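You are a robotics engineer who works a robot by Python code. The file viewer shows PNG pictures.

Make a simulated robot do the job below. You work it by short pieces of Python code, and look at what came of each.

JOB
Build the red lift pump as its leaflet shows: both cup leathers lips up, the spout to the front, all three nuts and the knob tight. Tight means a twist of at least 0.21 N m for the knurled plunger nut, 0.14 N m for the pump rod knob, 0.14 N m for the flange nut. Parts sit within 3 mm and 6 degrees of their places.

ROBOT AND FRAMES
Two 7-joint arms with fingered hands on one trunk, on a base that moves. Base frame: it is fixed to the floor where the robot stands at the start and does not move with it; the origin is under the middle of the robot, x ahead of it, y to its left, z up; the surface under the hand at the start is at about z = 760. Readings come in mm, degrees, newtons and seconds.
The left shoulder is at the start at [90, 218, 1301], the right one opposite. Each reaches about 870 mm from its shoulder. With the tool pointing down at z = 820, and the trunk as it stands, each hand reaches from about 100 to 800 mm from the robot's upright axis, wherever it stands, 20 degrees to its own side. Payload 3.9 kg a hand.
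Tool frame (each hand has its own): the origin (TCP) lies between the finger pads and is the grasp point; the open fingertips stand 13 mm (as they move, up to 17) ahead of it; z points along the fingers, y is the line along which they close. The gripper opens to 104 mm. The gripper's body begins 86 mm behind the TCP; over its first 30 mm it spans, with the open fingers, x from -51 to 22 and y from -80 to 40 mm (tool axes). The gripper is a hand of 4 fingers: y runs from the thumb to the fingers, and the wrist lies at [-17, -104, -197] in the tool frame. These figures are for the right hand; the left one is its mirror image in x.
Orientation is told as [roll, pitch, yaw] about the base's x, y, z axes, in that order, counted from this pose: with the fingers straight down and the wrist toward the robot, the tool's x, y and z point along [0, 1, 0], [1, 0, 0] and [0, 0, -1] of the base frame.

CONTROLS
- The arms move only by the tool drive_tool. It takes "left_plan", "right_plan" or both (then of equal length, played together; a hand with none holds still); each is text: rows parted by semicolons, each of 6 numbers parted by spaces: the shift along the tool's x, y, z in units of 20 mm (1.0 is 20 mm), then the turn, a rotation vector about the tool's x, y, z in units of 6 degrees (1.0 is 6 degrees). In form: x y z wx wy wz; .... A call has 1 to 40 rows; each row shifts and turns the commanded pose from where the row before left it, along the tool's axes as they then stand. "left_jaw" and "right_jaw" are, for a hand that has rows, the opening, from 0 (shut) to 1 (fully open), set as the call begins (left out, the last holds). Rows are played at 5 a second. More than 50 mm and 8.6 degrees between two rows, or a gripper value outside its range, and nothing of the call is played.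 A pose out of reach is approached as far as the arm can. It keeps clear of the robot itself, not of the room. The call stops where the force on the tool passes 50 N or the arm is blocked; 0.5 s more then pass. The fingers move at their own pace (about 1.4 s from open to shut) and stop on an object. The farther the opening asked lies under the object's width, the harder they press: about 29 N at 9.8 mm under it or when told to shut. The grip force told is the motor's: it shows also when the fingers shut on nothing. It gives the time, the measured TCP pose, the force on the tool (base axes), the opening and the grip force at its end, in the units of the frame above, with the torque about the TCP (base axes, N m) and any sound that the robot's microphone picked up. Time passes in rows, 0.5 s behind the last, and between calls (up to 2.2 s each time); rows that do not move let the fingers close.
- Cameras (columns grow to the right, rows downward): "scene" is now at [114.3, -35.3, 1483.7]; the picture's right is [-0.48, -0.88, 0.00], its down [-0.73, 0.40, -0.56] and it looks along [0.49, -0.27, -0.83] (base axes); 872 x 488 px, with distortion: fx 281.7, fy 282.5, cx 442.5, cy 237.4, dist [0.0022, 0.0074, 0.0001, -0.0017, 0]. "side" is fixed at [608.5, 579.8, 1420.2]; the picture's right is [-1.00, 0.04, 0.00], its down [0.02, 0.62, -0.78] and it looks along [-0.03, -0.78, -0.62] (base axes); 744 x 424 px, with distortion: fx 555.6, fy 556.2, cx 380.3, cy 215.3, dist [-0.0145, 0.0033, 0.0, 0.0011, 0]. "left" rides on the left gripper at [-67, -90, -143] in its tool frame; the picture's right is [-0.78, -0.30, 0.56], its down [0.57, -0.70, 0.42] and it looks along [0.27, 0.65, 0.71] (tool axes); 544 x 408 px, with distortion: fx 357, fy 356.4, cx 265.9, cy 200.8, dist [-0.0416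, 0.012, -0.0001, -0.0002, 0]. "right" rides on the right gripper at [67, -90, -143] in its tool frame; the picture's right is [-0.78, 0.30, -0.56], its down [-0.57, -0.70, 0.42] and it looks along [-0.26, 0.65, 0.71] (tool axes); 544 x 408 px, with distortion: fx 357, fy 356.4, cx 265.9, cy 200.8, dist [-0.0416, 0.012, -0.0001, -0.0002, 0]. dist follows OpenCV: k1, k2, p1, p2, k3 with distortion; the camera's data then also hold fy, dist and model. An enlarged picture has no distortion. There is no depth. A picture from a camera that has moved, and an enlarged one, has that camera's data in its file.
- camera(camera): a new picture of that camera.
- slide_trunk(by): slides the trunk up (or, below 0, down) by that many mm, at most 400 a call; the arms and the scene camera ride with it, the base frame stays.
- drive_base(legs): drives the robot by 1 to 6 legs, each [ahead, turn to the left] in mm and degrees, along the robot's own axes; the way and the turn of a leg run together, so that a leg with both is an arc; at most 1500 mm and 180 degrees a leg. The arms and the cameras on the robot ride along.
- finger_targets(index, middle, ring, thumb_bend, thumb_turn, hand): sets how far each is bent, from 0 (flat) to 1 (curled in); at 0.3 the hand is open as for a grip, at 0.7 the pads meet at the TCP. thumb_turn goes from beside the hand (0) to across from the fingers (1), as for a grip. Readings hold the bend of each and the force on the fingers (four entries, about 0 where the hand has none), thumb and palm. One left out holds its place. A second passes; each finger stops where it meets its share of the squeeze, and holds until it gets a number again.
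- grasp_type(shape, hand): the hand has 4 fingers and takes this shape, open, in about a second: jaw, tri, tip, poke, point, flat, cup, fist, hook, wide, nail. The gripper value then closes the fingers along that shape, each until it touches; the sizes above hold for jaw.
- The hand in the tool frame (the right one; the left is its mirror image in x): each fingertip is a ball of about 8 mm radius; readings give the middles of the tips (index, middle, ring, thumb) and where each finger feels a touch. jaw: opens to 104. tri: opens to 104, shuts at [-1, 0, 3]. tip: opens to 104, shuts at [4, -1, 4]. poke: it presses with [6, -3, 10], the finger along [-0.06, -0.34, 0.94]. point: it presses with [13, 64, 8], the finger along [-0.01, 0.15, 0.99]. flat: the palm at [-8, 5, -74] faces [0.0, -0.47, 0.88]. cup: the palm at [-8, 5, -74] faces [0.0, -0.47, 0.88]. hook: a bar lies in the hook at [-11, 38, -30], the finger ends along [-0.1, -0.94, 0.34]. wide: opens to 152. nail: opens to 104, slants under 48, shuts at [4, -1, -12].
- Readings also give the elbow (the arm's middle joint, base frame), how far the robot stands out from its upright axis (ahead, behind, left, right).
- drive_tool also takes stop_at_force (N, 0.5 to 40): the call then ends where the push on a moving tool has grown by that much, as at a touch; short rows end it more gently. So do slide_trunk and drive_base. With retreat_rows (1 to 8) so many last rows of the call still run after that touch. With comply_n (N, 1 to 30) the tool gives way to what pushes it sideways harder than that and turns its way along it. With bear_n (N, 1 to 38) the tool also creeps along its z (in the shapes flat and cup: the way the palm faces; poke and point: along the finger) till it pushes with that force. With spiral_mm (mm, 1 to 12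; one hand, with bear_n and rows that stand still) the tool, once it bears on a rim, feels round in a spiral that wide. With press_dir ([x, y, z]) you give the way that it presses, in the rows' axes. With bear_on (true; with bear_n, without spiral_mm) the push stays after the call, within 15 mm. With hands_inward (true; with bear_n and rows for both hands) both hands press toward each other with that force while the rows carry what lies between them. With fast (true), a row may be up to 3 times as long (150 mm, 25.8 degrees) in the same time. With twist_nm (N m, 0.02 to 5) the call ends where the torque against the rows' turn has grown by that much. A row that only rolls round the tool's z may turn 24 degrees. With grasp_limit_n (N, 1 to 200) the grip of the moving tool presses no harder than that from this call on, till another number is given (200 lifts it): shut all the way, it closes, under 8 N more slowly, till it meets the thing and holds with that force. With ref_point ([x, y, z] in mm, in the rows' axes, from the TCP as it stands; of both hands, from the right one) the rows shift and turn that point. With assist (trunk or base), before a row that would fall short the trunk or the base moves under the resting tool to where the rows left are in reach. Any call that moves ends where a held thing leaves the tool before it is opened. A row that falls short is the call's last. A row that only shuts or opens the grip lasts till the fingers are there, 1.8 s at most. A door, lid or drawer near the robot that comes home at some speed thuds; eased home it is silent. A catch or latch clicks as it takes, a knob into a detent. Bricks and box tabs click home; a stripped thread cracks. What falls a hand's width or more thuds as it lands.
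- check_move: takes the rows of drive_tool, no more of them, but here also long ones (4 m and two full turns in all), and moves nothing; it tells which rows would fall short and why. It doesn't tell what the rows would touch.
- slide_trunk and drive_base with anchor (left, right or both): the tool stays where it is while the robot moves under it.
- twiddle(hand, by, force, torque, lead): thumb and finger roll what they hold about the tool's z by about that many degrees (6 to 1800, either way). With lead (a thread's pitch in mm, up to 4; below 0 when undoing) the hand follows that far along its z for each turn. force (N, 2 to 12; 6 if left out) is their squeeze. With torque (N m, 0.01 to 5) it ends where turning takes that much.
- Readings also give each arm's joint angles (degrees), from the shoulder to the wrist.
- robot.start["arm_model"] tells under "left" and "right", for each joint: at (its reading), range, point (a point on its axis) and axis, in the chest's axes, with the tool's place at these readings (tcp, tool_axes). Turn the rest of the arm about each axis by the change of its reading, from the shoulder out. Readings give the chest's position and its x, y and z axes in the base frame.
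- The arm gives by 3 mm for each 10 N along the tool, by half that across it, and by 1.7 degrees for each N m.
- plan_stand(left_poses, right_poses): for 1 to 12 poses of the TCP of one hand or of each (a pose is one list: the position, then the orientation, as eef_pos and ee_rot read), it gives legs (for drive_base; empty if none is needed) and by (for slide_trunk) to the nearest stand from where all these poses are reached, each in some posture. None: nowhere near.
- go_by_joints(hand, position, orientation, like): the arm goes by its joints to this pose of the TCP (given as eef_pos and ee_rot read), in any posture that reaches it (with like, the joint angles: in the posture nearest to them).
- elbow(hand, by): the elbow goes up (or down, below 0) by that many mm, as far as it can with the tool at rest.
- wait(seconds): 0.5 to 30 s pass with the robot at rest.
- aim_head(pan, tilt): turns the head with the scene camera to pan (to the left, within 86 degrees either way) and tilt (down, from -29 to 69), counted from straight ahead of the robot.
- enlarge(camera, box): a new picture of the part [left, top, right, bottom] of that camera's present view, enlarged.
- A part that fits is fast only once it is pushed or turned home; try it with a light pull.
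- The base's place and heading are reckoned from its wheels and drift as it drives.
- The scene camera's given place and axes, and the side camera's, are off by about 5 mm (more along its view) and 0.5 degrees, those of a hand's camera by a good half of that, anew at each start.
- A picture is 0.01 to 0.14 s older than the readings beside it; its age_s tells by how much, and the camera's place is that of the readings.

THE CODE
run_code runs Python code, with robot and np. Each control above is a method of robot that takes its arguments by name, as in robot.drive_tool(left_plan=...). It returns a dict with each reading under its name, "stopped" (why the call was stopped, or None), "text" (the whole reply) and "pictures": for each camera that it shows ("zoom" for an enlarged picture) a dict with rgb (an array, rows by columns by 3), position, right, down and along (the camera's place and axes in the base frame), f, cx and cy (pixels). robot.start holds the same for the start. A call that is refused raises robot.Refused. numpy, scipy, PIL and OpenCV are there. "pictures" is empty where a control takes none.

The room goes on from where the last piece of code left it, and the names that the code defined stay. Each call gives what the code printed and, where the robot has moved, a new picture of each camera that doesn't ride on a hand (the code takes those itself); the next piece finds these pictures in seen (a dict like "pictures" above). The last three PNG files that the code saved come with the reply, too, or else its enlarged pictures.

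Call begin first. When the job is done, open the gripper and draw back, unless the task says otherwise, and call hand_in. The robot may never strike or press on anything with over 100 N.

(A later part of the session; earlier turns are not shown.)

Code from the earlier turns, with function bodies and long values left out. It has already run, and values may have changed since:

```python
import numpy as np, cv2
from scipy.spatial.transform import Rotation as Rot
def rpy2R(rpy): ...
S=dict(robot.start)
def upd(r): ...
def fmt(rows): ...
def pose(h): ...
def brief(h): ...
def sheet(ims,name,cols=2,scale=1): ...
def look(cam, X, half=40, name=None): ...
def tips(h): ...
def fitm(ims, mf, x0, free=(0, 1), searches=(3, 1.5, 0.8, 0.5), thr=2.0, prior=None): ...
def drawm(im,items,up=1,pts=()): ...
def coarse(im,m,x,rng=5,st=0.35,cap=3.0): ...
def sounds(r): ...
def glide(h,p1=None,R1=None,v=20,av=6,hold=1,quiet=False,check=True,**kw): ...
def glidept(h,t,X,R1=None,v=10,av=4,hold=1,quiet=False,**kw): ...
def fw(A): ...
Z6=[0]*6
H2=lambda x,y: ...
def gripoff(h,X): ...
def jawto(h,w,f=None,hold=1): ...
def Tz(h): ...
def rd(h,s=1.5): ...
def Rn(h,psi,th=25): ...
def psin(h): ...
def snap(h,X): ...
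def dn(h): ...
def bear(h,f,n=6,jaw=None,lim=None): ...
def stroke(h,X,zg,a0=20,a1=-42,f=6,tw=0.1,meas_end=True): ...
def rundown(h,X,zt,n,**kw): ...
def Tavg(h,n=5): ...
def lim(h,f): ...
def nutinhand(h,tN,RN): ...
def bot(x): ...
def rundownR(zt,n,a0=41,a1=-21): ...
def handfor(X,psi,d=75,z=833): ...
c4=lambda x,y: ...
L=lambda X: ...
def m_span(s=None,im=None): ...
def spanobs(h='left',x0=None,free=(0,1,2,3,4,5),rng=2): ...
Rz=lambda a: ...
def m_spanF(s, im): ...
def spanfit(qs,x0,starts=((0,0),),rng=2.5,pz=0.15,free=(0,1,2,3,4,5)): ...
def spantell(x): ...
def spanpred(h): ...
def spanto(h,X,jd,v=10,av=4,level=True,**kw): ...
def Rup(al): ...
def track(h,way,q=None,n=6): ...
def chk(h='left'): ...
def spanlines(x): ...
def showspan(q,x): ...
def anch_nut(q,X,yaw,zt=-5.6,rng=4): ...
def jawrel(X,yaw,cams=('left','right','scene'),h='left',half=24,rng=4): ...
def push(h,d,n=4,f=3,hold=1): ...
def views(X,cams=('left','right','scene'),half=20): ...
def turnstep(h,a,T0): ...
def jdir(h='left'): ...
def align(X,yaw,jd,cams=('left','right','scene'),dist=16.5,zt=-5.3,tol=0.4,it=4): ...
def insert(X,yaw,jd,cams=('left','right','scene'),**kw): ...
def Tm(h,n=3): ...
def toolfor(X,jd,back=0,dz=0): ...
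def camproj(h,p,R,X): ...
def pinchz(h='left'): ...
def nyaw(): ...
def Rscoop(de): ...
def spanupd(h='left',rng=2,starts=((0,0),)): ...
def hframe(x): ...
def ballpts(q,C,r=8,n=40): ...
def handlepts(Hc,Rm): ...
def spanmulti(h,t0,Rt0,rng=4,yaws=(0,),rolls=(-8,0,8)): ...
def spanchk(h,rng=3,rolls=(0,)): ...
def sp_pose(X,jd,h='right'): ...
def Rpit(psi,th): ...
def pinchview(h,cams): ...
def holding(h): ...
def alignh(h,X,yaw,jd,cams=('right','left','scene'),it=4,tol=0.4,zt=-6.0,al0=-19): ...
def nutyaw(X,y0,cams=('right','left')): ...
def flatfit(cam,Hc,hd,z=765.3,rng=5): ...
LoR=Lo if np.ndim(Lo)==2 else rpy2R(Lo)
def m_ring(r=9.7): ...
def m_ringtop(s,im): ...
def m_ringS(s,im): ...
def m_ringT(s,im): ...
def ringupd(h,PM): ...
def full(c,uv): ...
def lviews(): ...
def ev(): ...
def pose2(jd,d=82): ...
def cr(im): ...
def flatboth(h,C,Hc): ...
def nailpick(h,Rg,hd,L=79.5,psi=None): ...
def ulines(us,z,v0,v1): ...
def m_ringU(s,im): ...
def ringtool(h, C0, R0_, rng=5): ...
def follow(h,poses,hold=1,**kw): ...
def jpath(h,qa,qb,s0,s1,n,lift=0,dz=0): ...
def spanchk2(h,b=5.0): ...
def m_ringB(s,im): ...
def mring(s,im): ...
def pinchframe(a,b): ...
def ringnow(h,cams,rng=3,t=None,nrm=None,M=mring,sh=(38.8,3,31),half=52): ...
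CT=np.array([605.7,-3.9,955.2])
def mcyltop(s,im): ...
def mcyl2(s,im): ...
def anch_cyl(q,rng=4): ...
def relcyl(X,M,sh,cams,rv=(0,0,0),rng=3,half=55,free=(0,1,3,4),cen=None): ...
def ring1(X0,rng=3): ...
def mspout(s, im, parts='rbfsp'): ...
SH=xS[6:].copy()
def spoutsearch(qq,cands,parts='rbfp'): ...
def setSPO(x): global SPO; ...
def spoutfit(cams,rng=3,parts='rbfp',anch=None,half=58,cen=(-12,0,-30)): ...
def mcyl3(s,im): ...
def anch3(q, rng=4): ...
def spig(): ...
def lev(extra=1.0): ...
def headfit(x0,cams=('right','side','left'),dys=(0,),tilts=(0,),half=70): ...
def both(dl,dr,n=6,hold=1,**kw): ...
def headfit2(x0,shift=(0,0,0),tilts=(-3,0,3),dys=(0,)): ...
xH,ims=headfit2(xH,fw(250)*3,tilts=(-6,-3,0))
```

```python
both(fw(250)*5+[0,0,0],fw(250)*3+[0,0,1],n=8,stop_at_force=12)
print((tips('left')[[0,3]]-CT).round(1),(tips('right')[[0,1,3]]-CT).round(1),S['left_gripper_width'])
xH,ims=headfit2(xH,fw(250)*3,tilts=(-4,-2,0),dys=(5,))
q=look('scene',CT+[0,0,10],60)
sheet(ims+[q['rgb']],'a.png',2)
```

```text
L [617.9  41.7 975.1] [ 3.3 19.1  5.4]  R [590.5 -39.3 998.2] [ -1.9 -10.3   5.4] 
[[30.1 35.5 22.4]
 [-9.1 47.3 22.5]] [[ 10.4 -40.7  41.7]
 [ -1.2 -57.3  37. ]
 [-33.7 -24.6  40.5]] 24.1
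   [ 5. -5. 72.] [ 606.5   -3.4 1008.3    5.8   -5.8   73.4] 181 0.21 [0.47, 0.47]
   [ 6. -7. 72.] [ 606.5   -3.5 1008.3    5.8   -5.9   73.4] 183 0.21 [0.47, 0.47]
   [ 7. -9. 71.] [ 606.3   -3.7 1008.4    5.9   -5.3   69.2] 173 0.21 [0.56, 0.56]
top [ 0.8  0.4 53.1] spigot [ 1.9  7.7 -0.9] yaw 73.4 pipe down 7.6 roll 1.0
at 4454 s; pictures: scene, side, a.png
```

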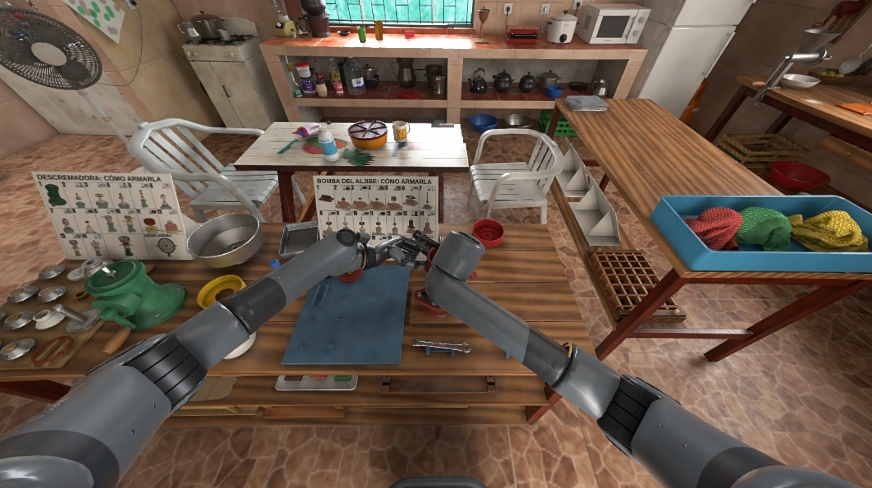

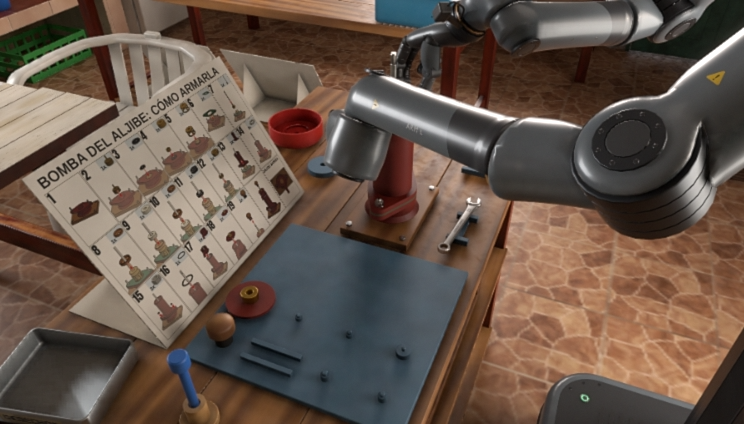

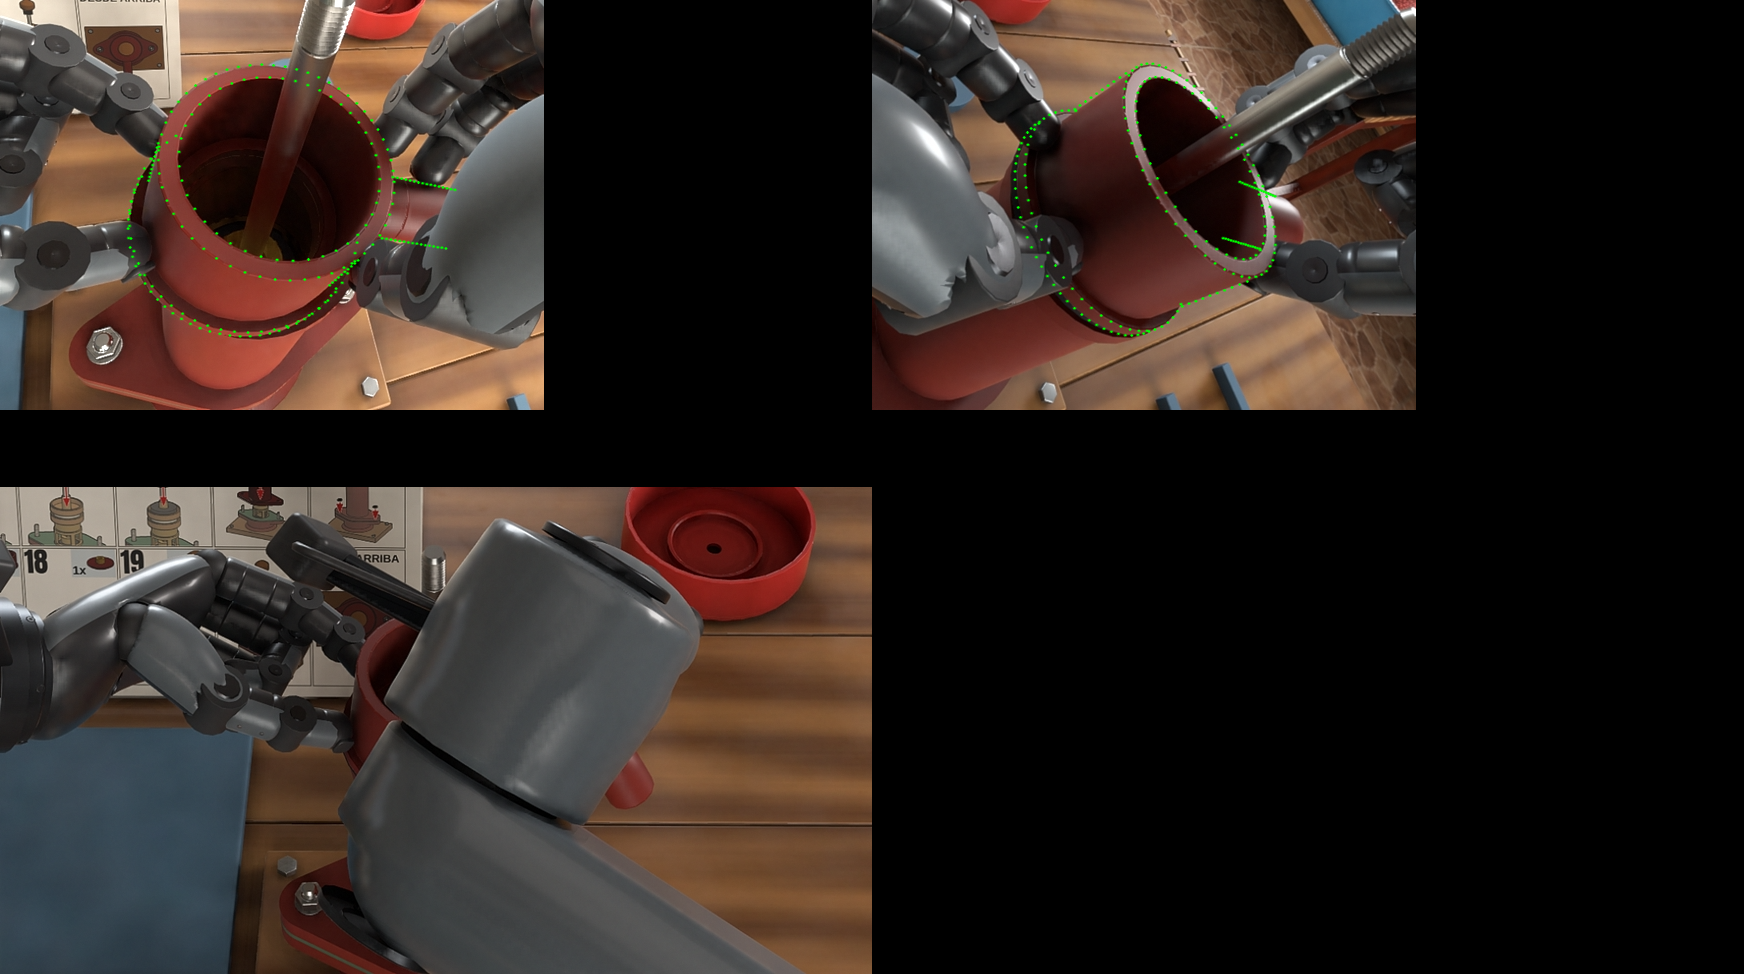

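```python
both(fw(70)*3.5+[0,0,1.5],fw(250)*4+[0,0,2],n=6)
both(fw(70)*1+[0,0,0.5],fw(250)*5+[0,0,5],n=6)
xH,ims=headfit2(xH,(0,0,0),tilts=(0,2),dys=(0,))
push('right',[0,0,22],n=8,f=3)
p,R=pose('right');glide('right',p+[10,-70,10],v=10)
sheet(ims,'a.png',2)
```

```text
L [617.1  36.6 973.7] [ 1.9  6.2 -0.5]  R [588.2 -41.7 998.3] [-4.7 -7.   3.4] 
L [616.1  36.7 973.4] [ 0.9  2.8 -0.4]  R [ 588.8  -43.6 1001.5] [-0.7 -0.9  0.5] stopped in row 7 (right hand): the held thing left the tool; the commanded pose is now the measured one
   [ 6. -6. 73.] [ 606.4   -5.5 1005.2    3.7   -2.8   70.9] 116 0.23 [0.93, 0.93]
   [ 7. -8. 73.] [ 603.4   -4.8 1006.4    5.    -5.7   72.9] 109 0.26 [2.34, 2.34]
top [ 0.7 -1.6 50. ] spigot [ 0.8  2.5 -4.4] yaw 70.9 pipe down 4.1 roll 1.3
right p [ 587.6  -42.9 1023.6] rpy [ 16.6   0.  -35.7] F [-0.3  0.4 -0.2] T [0.   0.   0.01] w 30.6 gf 0.0 ff [0.1, 0.0, 0.0, 0.0, 0.1, 0.1] stop: None
right p [ 599.2 -112.8 1033.8] rpy [ 16.6   0.  -35.7] F [-0.9  0.5 -1. ] T [ 0.01  0.06 -0.01] w 30.6 gf 0.0 ff [0.0, 0.0, 0.1, 0.0, 0.1, 0.0] stop: None
at 4466 s; pictures: scene, side, a.png
```

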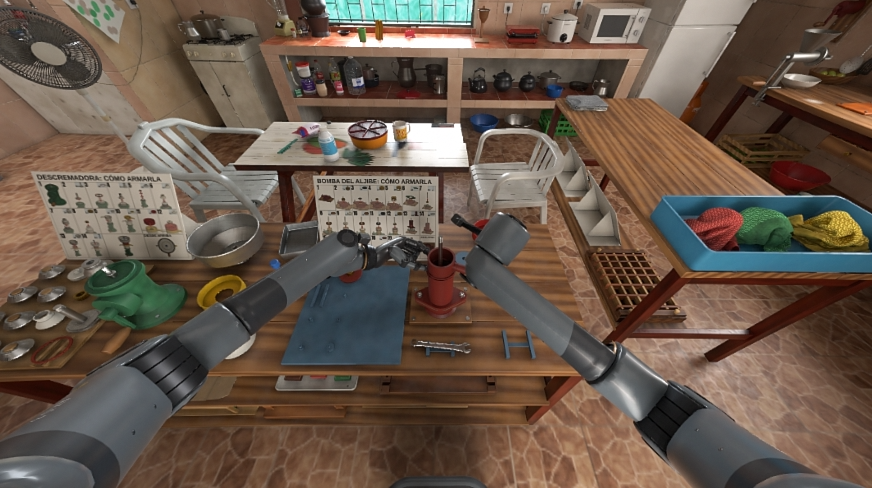

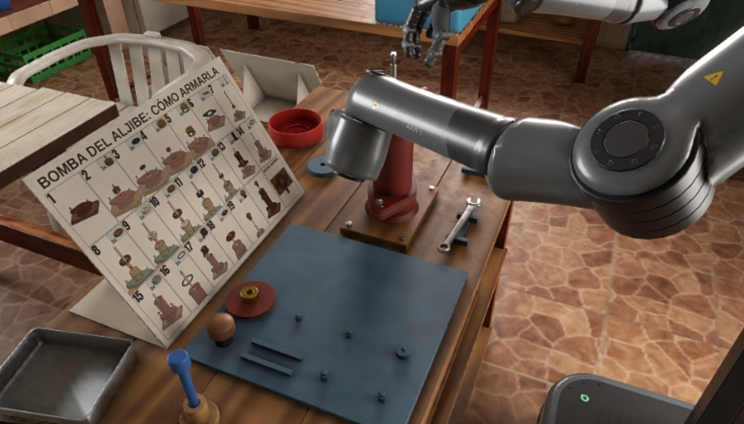

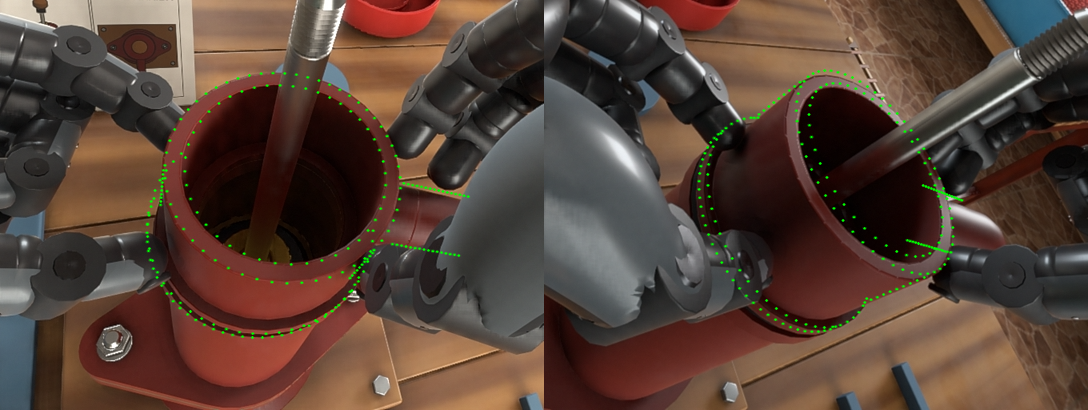

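```python
push('left',fw(72)*15+[0,0,3],n=5,f=6)
p,R=pose('left');glide('left',p+fw(90)*70,v=12,hold=0)
glide('left',(520,135,935),Rz(-10)@LoR,v=15,hold=2)
x0=np.r_[CT+[0,0,47.5],0,0,73]
xH,ims=headfit(x0,cams=('right','side','left'),dys=(-3,0,3),tilts=(0,))
qs=[look(c,CT+[0,0,5],42) for c in ('left','side')]
sheet(ims+[look('scene',CT+[0,0,20],60)['rgb']],'a.png',2);sheet([q['rgb'] for q in qs],'b.png',2)
```

```text
left p [622.3  51.  977.4] rpy [-67.8  10.9 -10.7] F [ 0.1  0.1 -0.5] T [-0.01 -0.03 -0.01] w 30.0 gf 0.2 ff [0.0, 0.1, 0.1, 0.0, 0.0, 0.1] stop: None
left p [620.9 119.9 977.5] rpy [-67.9  11.  -10.8] F [-0.6  0.2  0.1] T [-0.01  0.04  0.02] w 30.0 gf 0.1 ff [0.0, 0.0, 0.0, 0.0, 0.0, 0.0] stop: None
left p [521.6 133.8 934.1] rpy [-79.7  -0.3   2. ] F [0.3 0.3 0.3] T [-0.01 -0.   -0.01] w 30.0 gf 0.1 ff [0.1, 0.0, 0.1, 0.0, 0.0, 0.0] stop: None
   [ 0.  0. 70.] [ 606.9   -5.4 1002.9    0.2   -0.3   69.4] 279 0.18 [1.31, 0.74, 0.6]
   [ 0.  0. 73.] [ 607.1   -5.5 1002.8    0.3   -0.3   72.8] 274 0.18 [1.45, 0.85, 0.62]
   [ 0.  0. 76.] [ 607.1   -5.4 1002.9    0.2   -0.3   74.6] 277 0.17 [1.37, 0.83, 0.56]
top [ 1.2 -1.5 47.7] spigot [ 1.3 -1.2 -6.8] yaw 69.4 pipe down 0.3 roll -0.0
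  balls in head frame (t,lat,z above pipe axis) [[100.0, -55.1, 48.3], [118.3, -49.5, 42.5], [95.6, -6.5, 46.1]]
at 4474 s; pictures: scene, side, a.png, b.png
```

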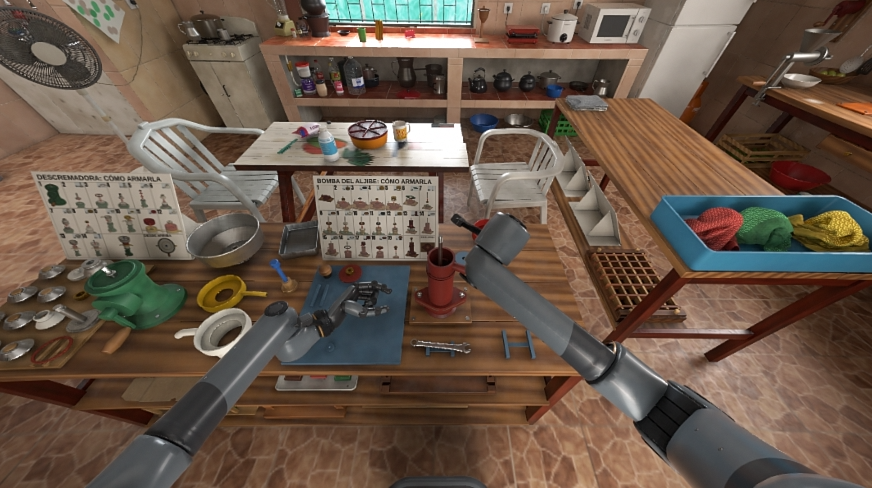

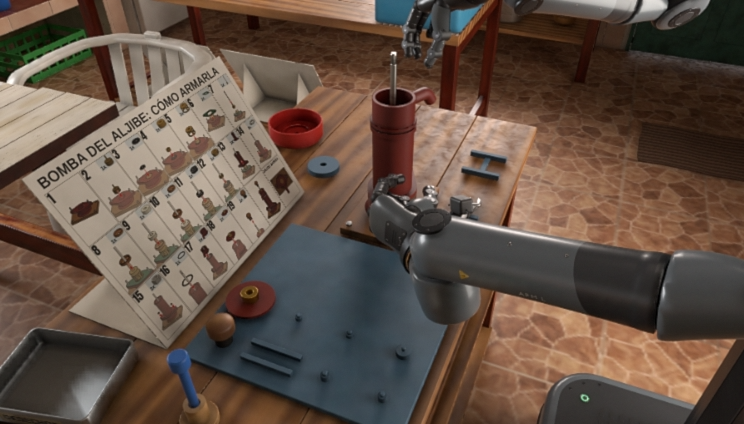

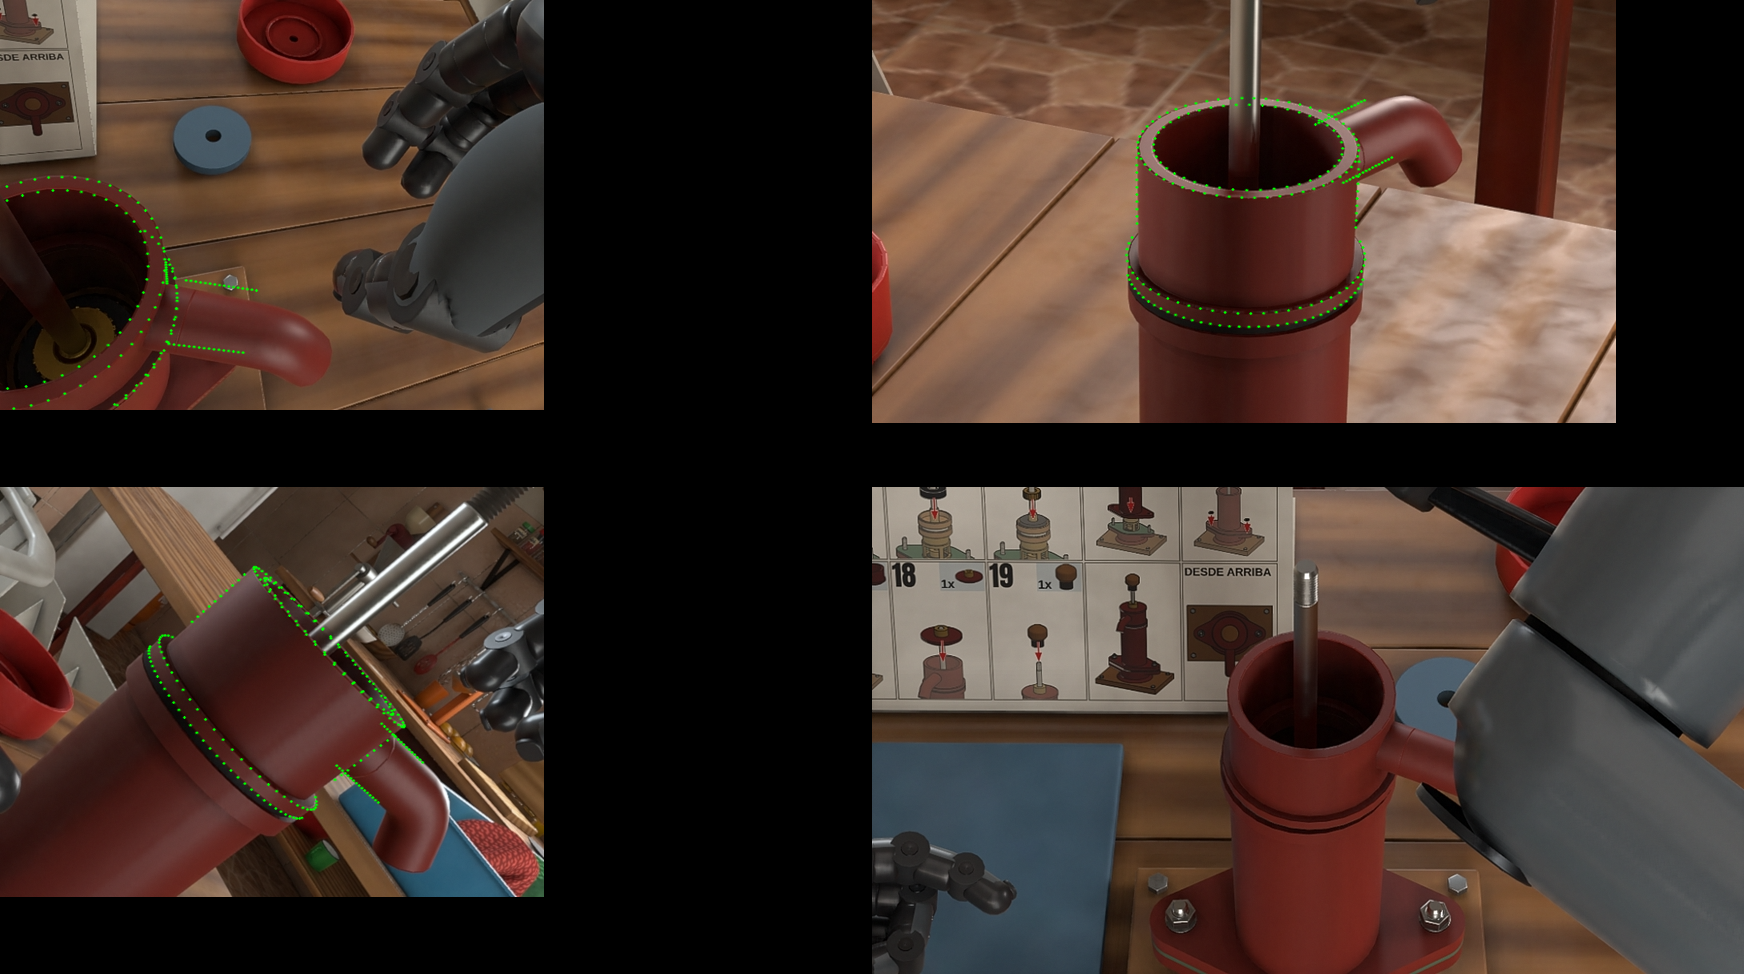

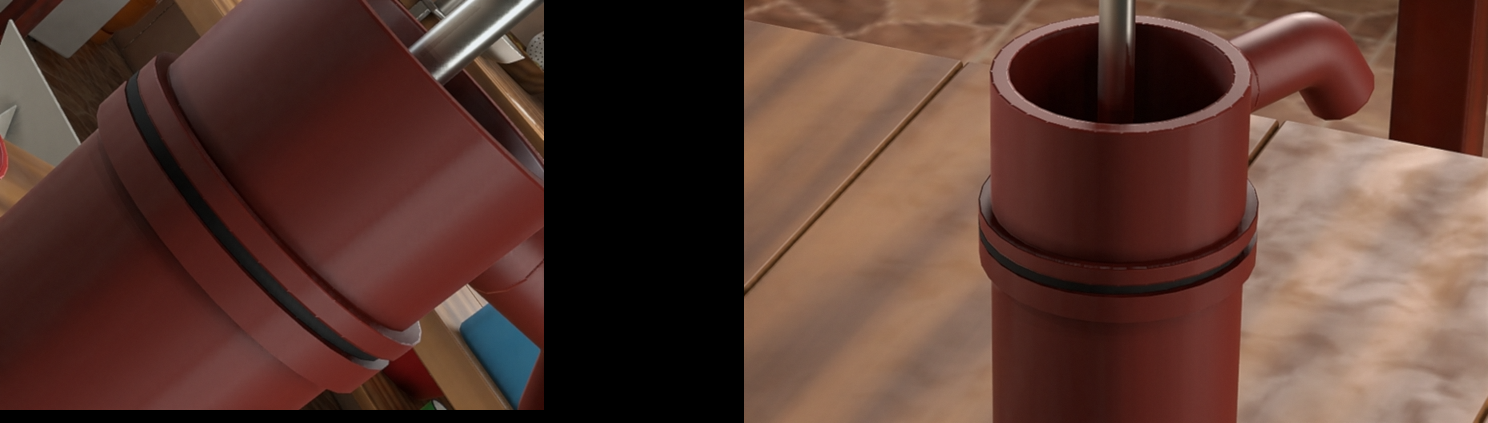

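```python
h='right'
glide(h,(600,-120,1050),[0,0,0],v=12)
upd(robot.grasp_type(shape='poke',hand=h));print(S['right_fingertips'])
tb=np.array(S['right_fingertips'][0])
def onarc(a,R_=65,z=29.5): return CT+R_*fw(a)+[0,0,z]
glidept(h,tb,onarc(280,z=60),rpy2R([0,0,0]),v=10,hold=1)
glidept(h,tb,onarc(278),rpy2R([0,0,0]),v=5,hold=2,stop_at_force=2.5)
print((tips(h)-CT).round(1))
sheet([look(c,CT+[0,-20,40],70)['rgb'] for c in ('right','side','left')],'a.png',2)
```

```text
right p [ 599.5 -121.2 1047.1] rpy [ 0.1 -0.2 -0. ] F [ 0.1 -0.2  0.2] T [ 0.03 -0.03 -0.01] w 30.6 gf 0.1 ff [0.0, 0.0, 0.1, 0.1, 0.0, 0.0] stop: None
[[6.0, -7.5, 0.2], [-10.6, -2.4, -42.9], [-29.9, -6.4, -50.2], [17.5, 2.5, -33.5]]
  at [ 616.3  -69.2 1017.8] F [-0.3  0.3 -0.1] [35.8, 29.5, -47.6, 96.7, 16.1, -76.1, 57.1] 
  at [616.  -67.2 983.3] F [ 0.1 -0.2 -0.2] [34.4, 29.0, -50.4, 93.3, 13.6, -71.3, 59.1] 
[[  6.4 -62.9  29.2]
 [ 15.4 -80.5  72.8]
 [ 11.1 -99.4  81.9]
 [ 16.3 -52.7  61.9]]
at 4484 s; pictures: scene, side, a.png
```

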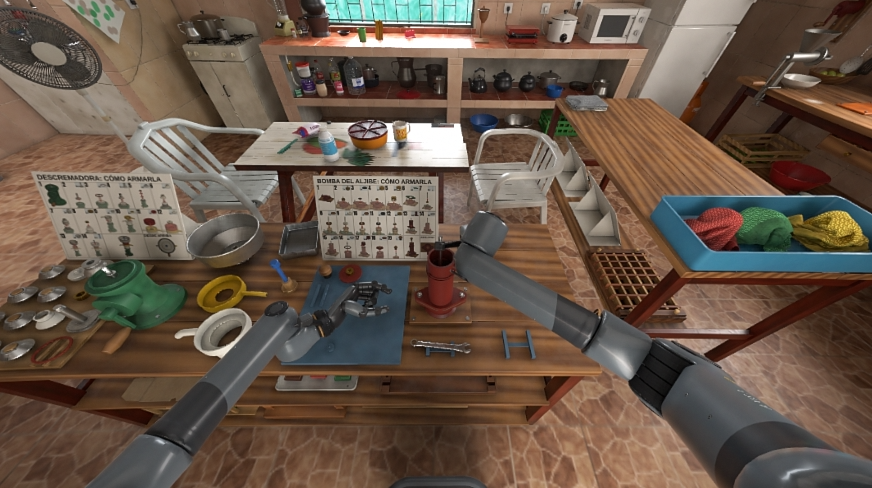

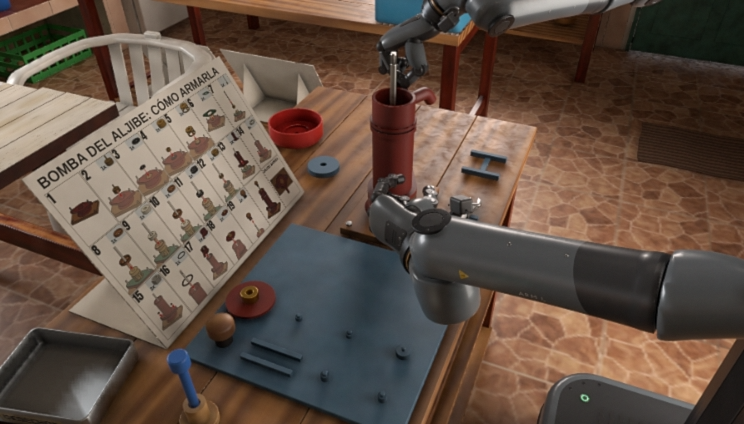

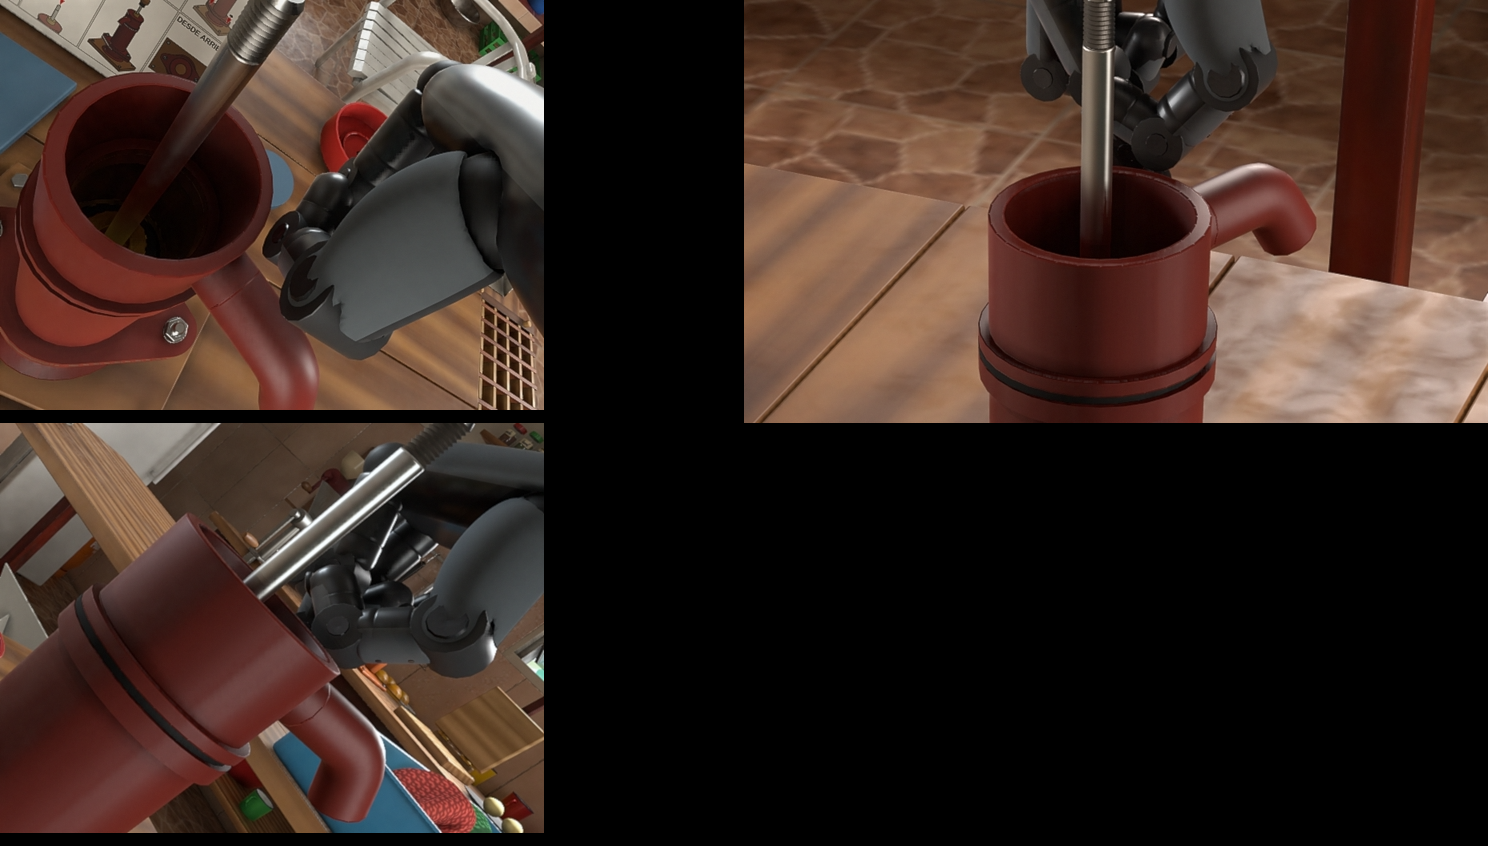

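```python
tb=np.array(S['right_fingertips'][0]);Rtd=rpy2R([0,0,0])
def sweep(a0,a1,n,R_=65,z=31,**kw):
    ps=[(onarc(a,R_,z)-Rtd@tb,Rtd) for a in np.linspace(a0,a1,n+1)[1:]]
    p,R=pose(h);rows=[]
    for p1,R1 in ps:
        rows.append(np.r_[R.T@(p1-p)/20,np.degrees(Rot.from_matrix(R.T@R1).as_rotvec())/6]);p,R=p1,R1
    r=upd(robot.drive_tool(**{h+'_plan':fmt(rows+[Z6])},**kw));sounds(r);brief(h);t=tips(h)[0]-CT;print('ball at',np.degrees(np.arctan2(t[1],t[0]))%360,np.hypot(t[0],t[1]),t[2]);return r
sweep(276,240,18,stop_at_force=6)
sheet([look(c,CT+[-15,-20,35],70)['rgb'] for c in ('right','side','left')],'a.png',2)
```

```text
right p [584.3 -67.4 986.2] rpy [ 0.  -0.1 -0.1] F [ 0.4 -3.4  0.2] T [ 0.11 -0.01  0.03] w 0.0 gf 0.1 ff [0.1, 0.0, 0.0, 0.1, 0.1, 0.0] stop: None
ball at 250.55809424378634 59.98416022181823 26.902449704367996
at 4488 s; pictures: scene, side, a.png
```

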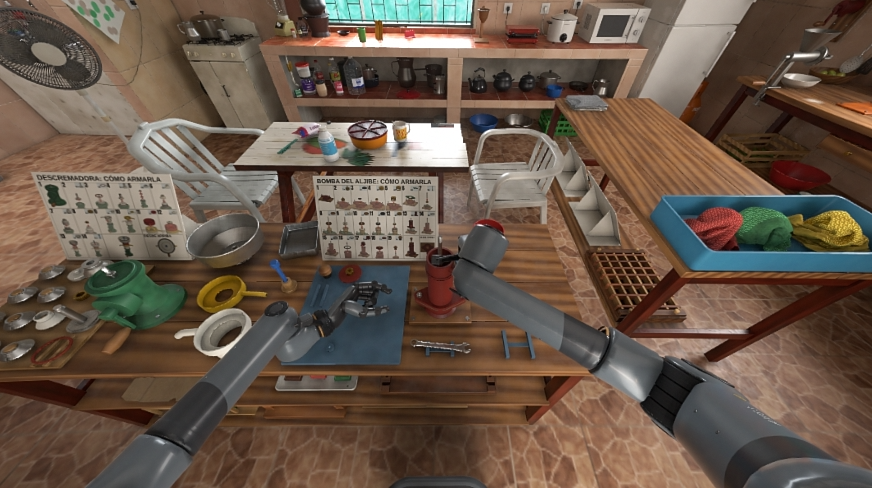

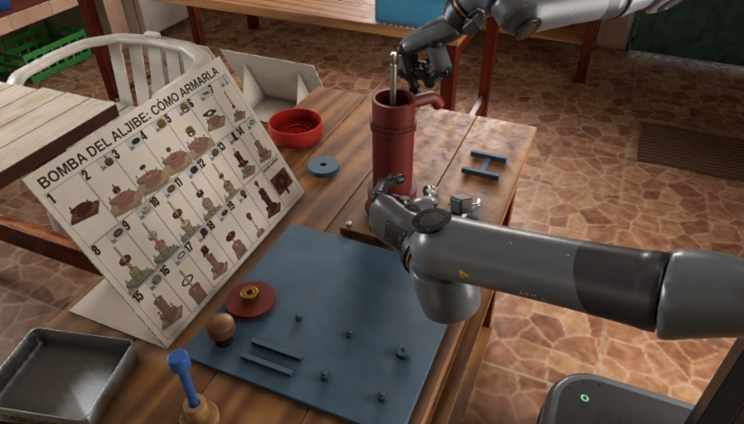

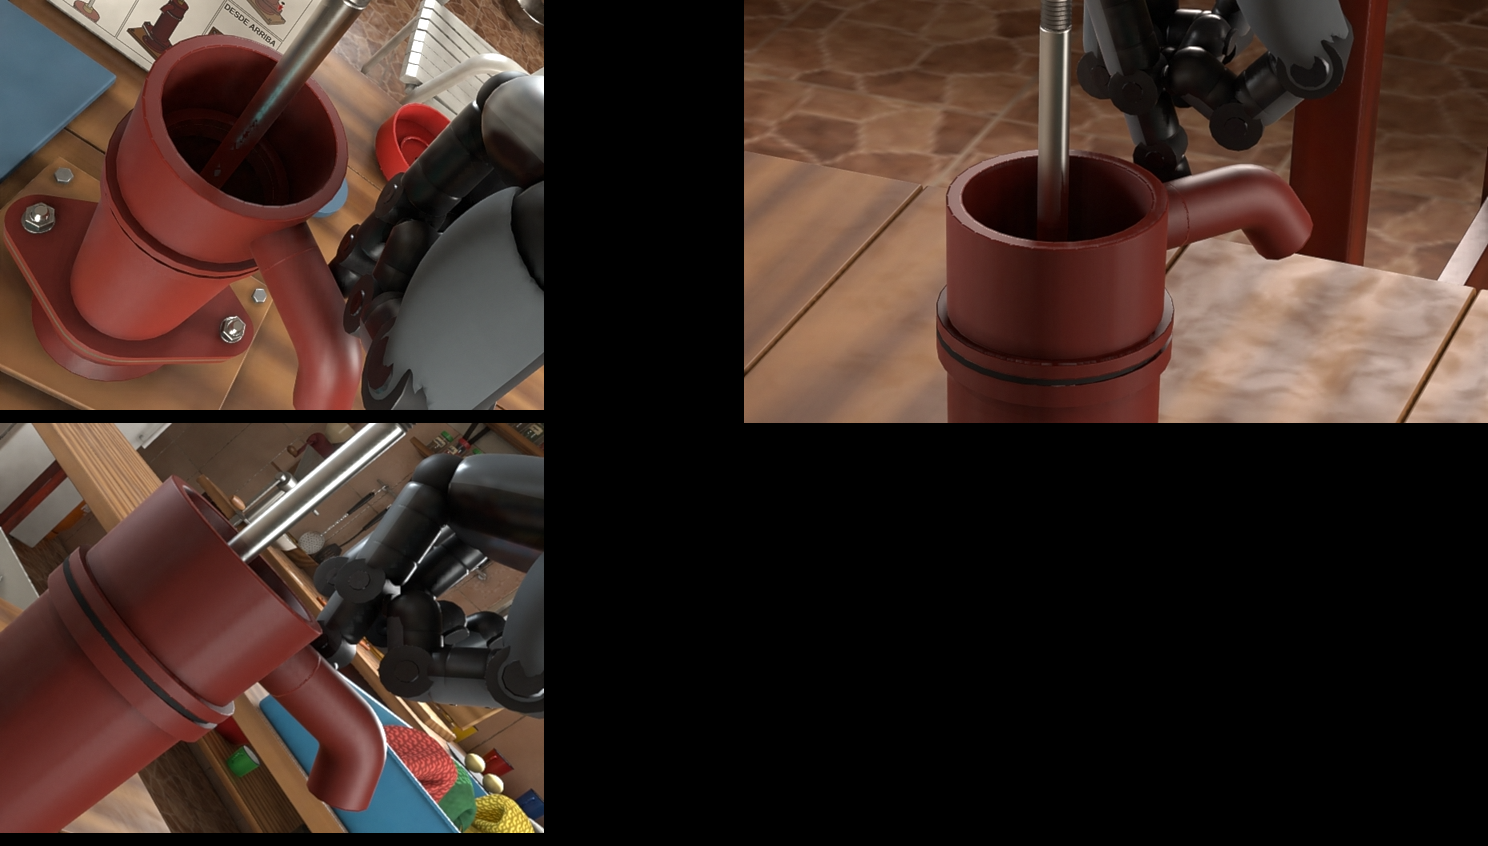

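```python
sweep(240,212,18,R_=67,z=32,stop_at_force=6)
def pipeyaw(y0,cams=('right','side','left','scene'),rng=9):
    X=CT+[0,0,47.5];mspout.at=X;out=[];ims=[]
    for c in cams:
        q=look(c,X+fw(180+y0)*25+[0,0,-15],55);M=lambda s,im:mspout(s,im,'rbf');mspout.R=Rz(y0)
        x,n,m=fitm([q],M,coarse(q,M,np.r_[X,0,0,y0,SH],4,st=0.25),free=(0,1,2),searches=(1.2,.8,.5),prior=np.array([.02,.02,.02]));res=[]
        for y in y0+np.arange(-rng,rng+.1,1.5):
            mspout.R=Rz(y);x1=x.copy();x1[5]=y;res.append(fitm([q],lambda s,im:mspout(s,im,'p'),x1,free=(5,),searches=(1,.6,.4)))
        b=max(res,key=lambda t:(t[1],-t[2]));print('  ',c,'body',n,m,'yaw',b[0][5].round(1),b[1],b[2]);out.append(b[0][5]);mspout.R=Rz(b[0][5]);ims.append(drawm(q,[(lambda s,im:mspout(s,im,'rbfp'),b[0])]))
    return out,ims
t=tips(h)[0]-CT;y0=np.degrees(np.arctan2(t[1],t[0]))%360-17.5-180
out,ims=pipeyaw(y0,cams=('right','side','left'))
sheet(ims,'a.png',2)
```

```text
right p [560.  -44.9 986.1] rpy [ 0.  -0.1  0.1] F [-0.6 -2.3  0. ] T [ 0.02 -0.02 -0.02] w 0.0 gf 0.2 ff [0.1, 0.0, 0.0, 0.0, 0.0, 0.0] stop: None
ball at 216.62138747090086 55.85062171181734 27.901575364789664
   right body 118 0.1 yaw 18.3 21 0.1
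   side body 119 0.12 yaw 17.8 23 0.06
   left body 114 0.13 yaw 17.2 28 0.05
at 4495 s; pictures: scene, side, a.png
```

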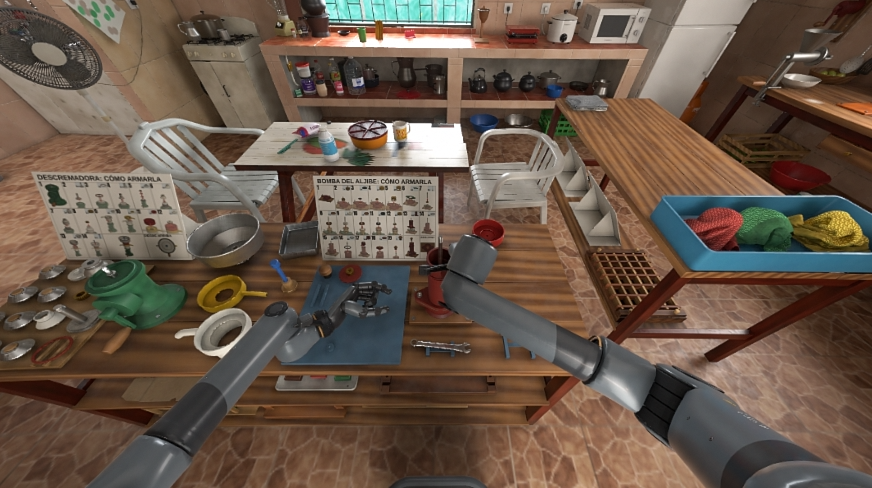

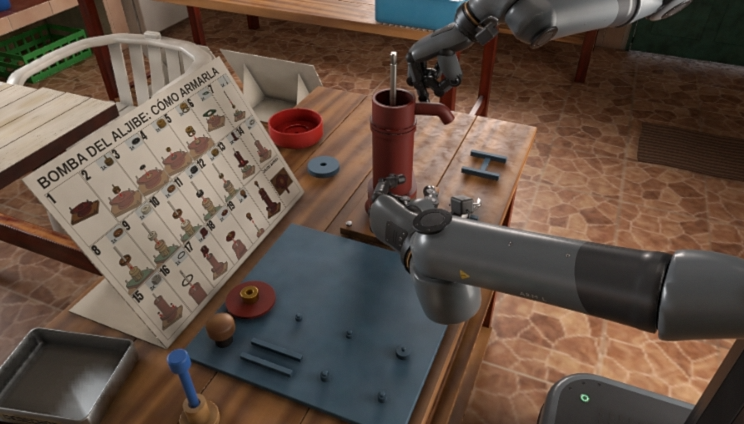

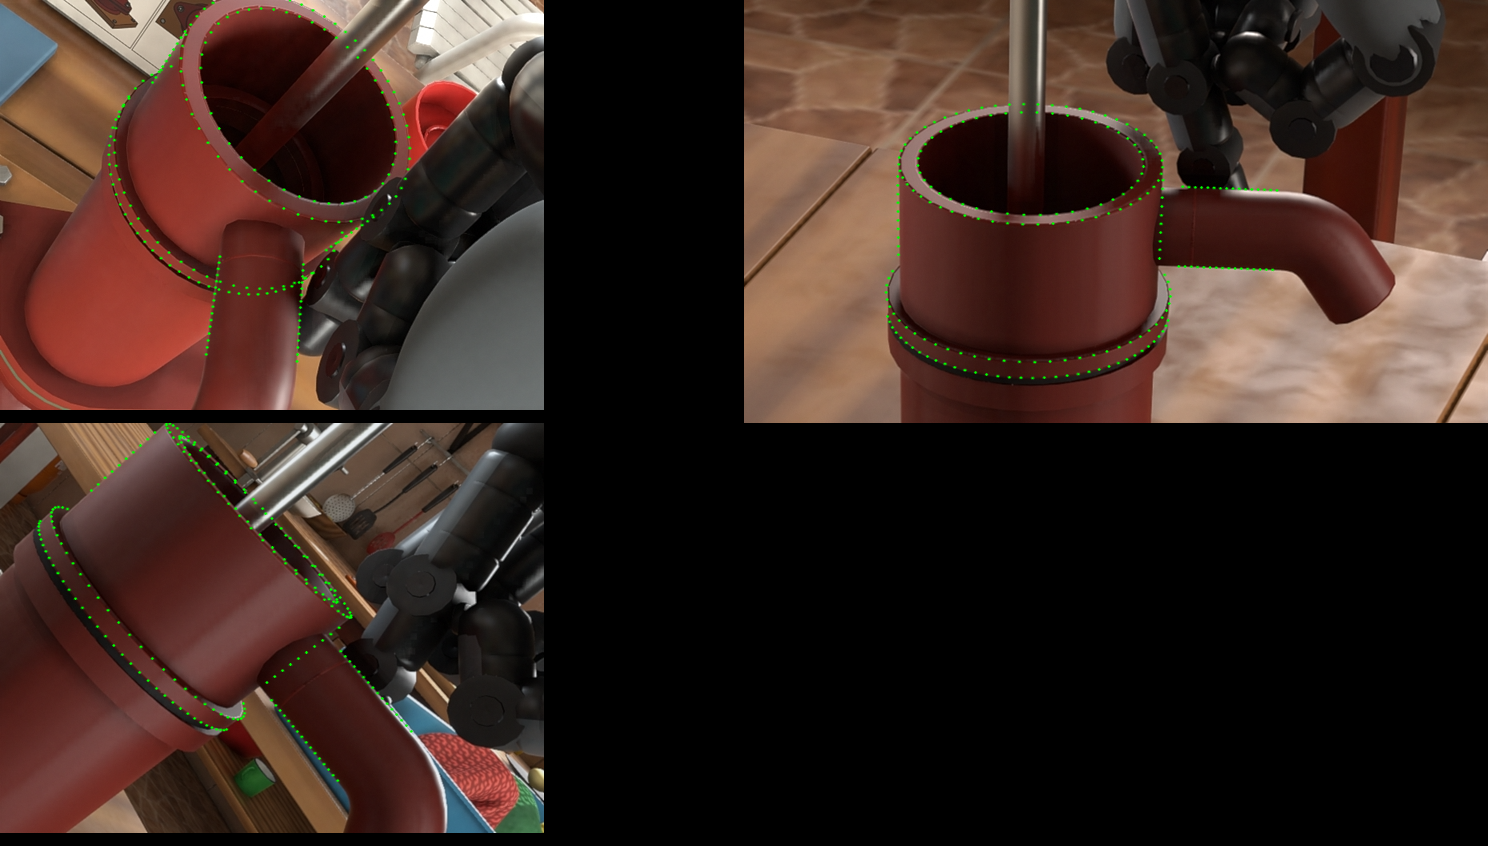

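```python
tb=np.array(S['right_fingertips'][0]);t=tips(h)[0]-CT;a0=np.degrees(np.arctan2(t[1],t[0]))%360
sweep(a0,a0-14,12,R_=59,z=29,stop_at_force=6)
out,ims=pipeyaw(4,cams=('right','side','left'),rng=6)
sheet(ims,'a.png',2)
```

```text
right p [551.  -34.  985.7] rpy [0.1 0.4 0.1] F [-0.9 -2.9  1.3] T [-0.03 -0.01  0.02] w 0.0 gf 0.0 ff [0.0, 0.1, 0.1, 0.0, 0.0, 0.0] stop: None
ball at 202.62321680950853 59.10019208520278 27.711591361672163
   right body 101 0.16 yaw 5.6 21 0.14
   side body 112 0.15 yaw 5.3 26 0.04
   left body 124 0.14 yaw 4.4 29 0.03
at 4499 s; pictures: scene, side, a.png
```

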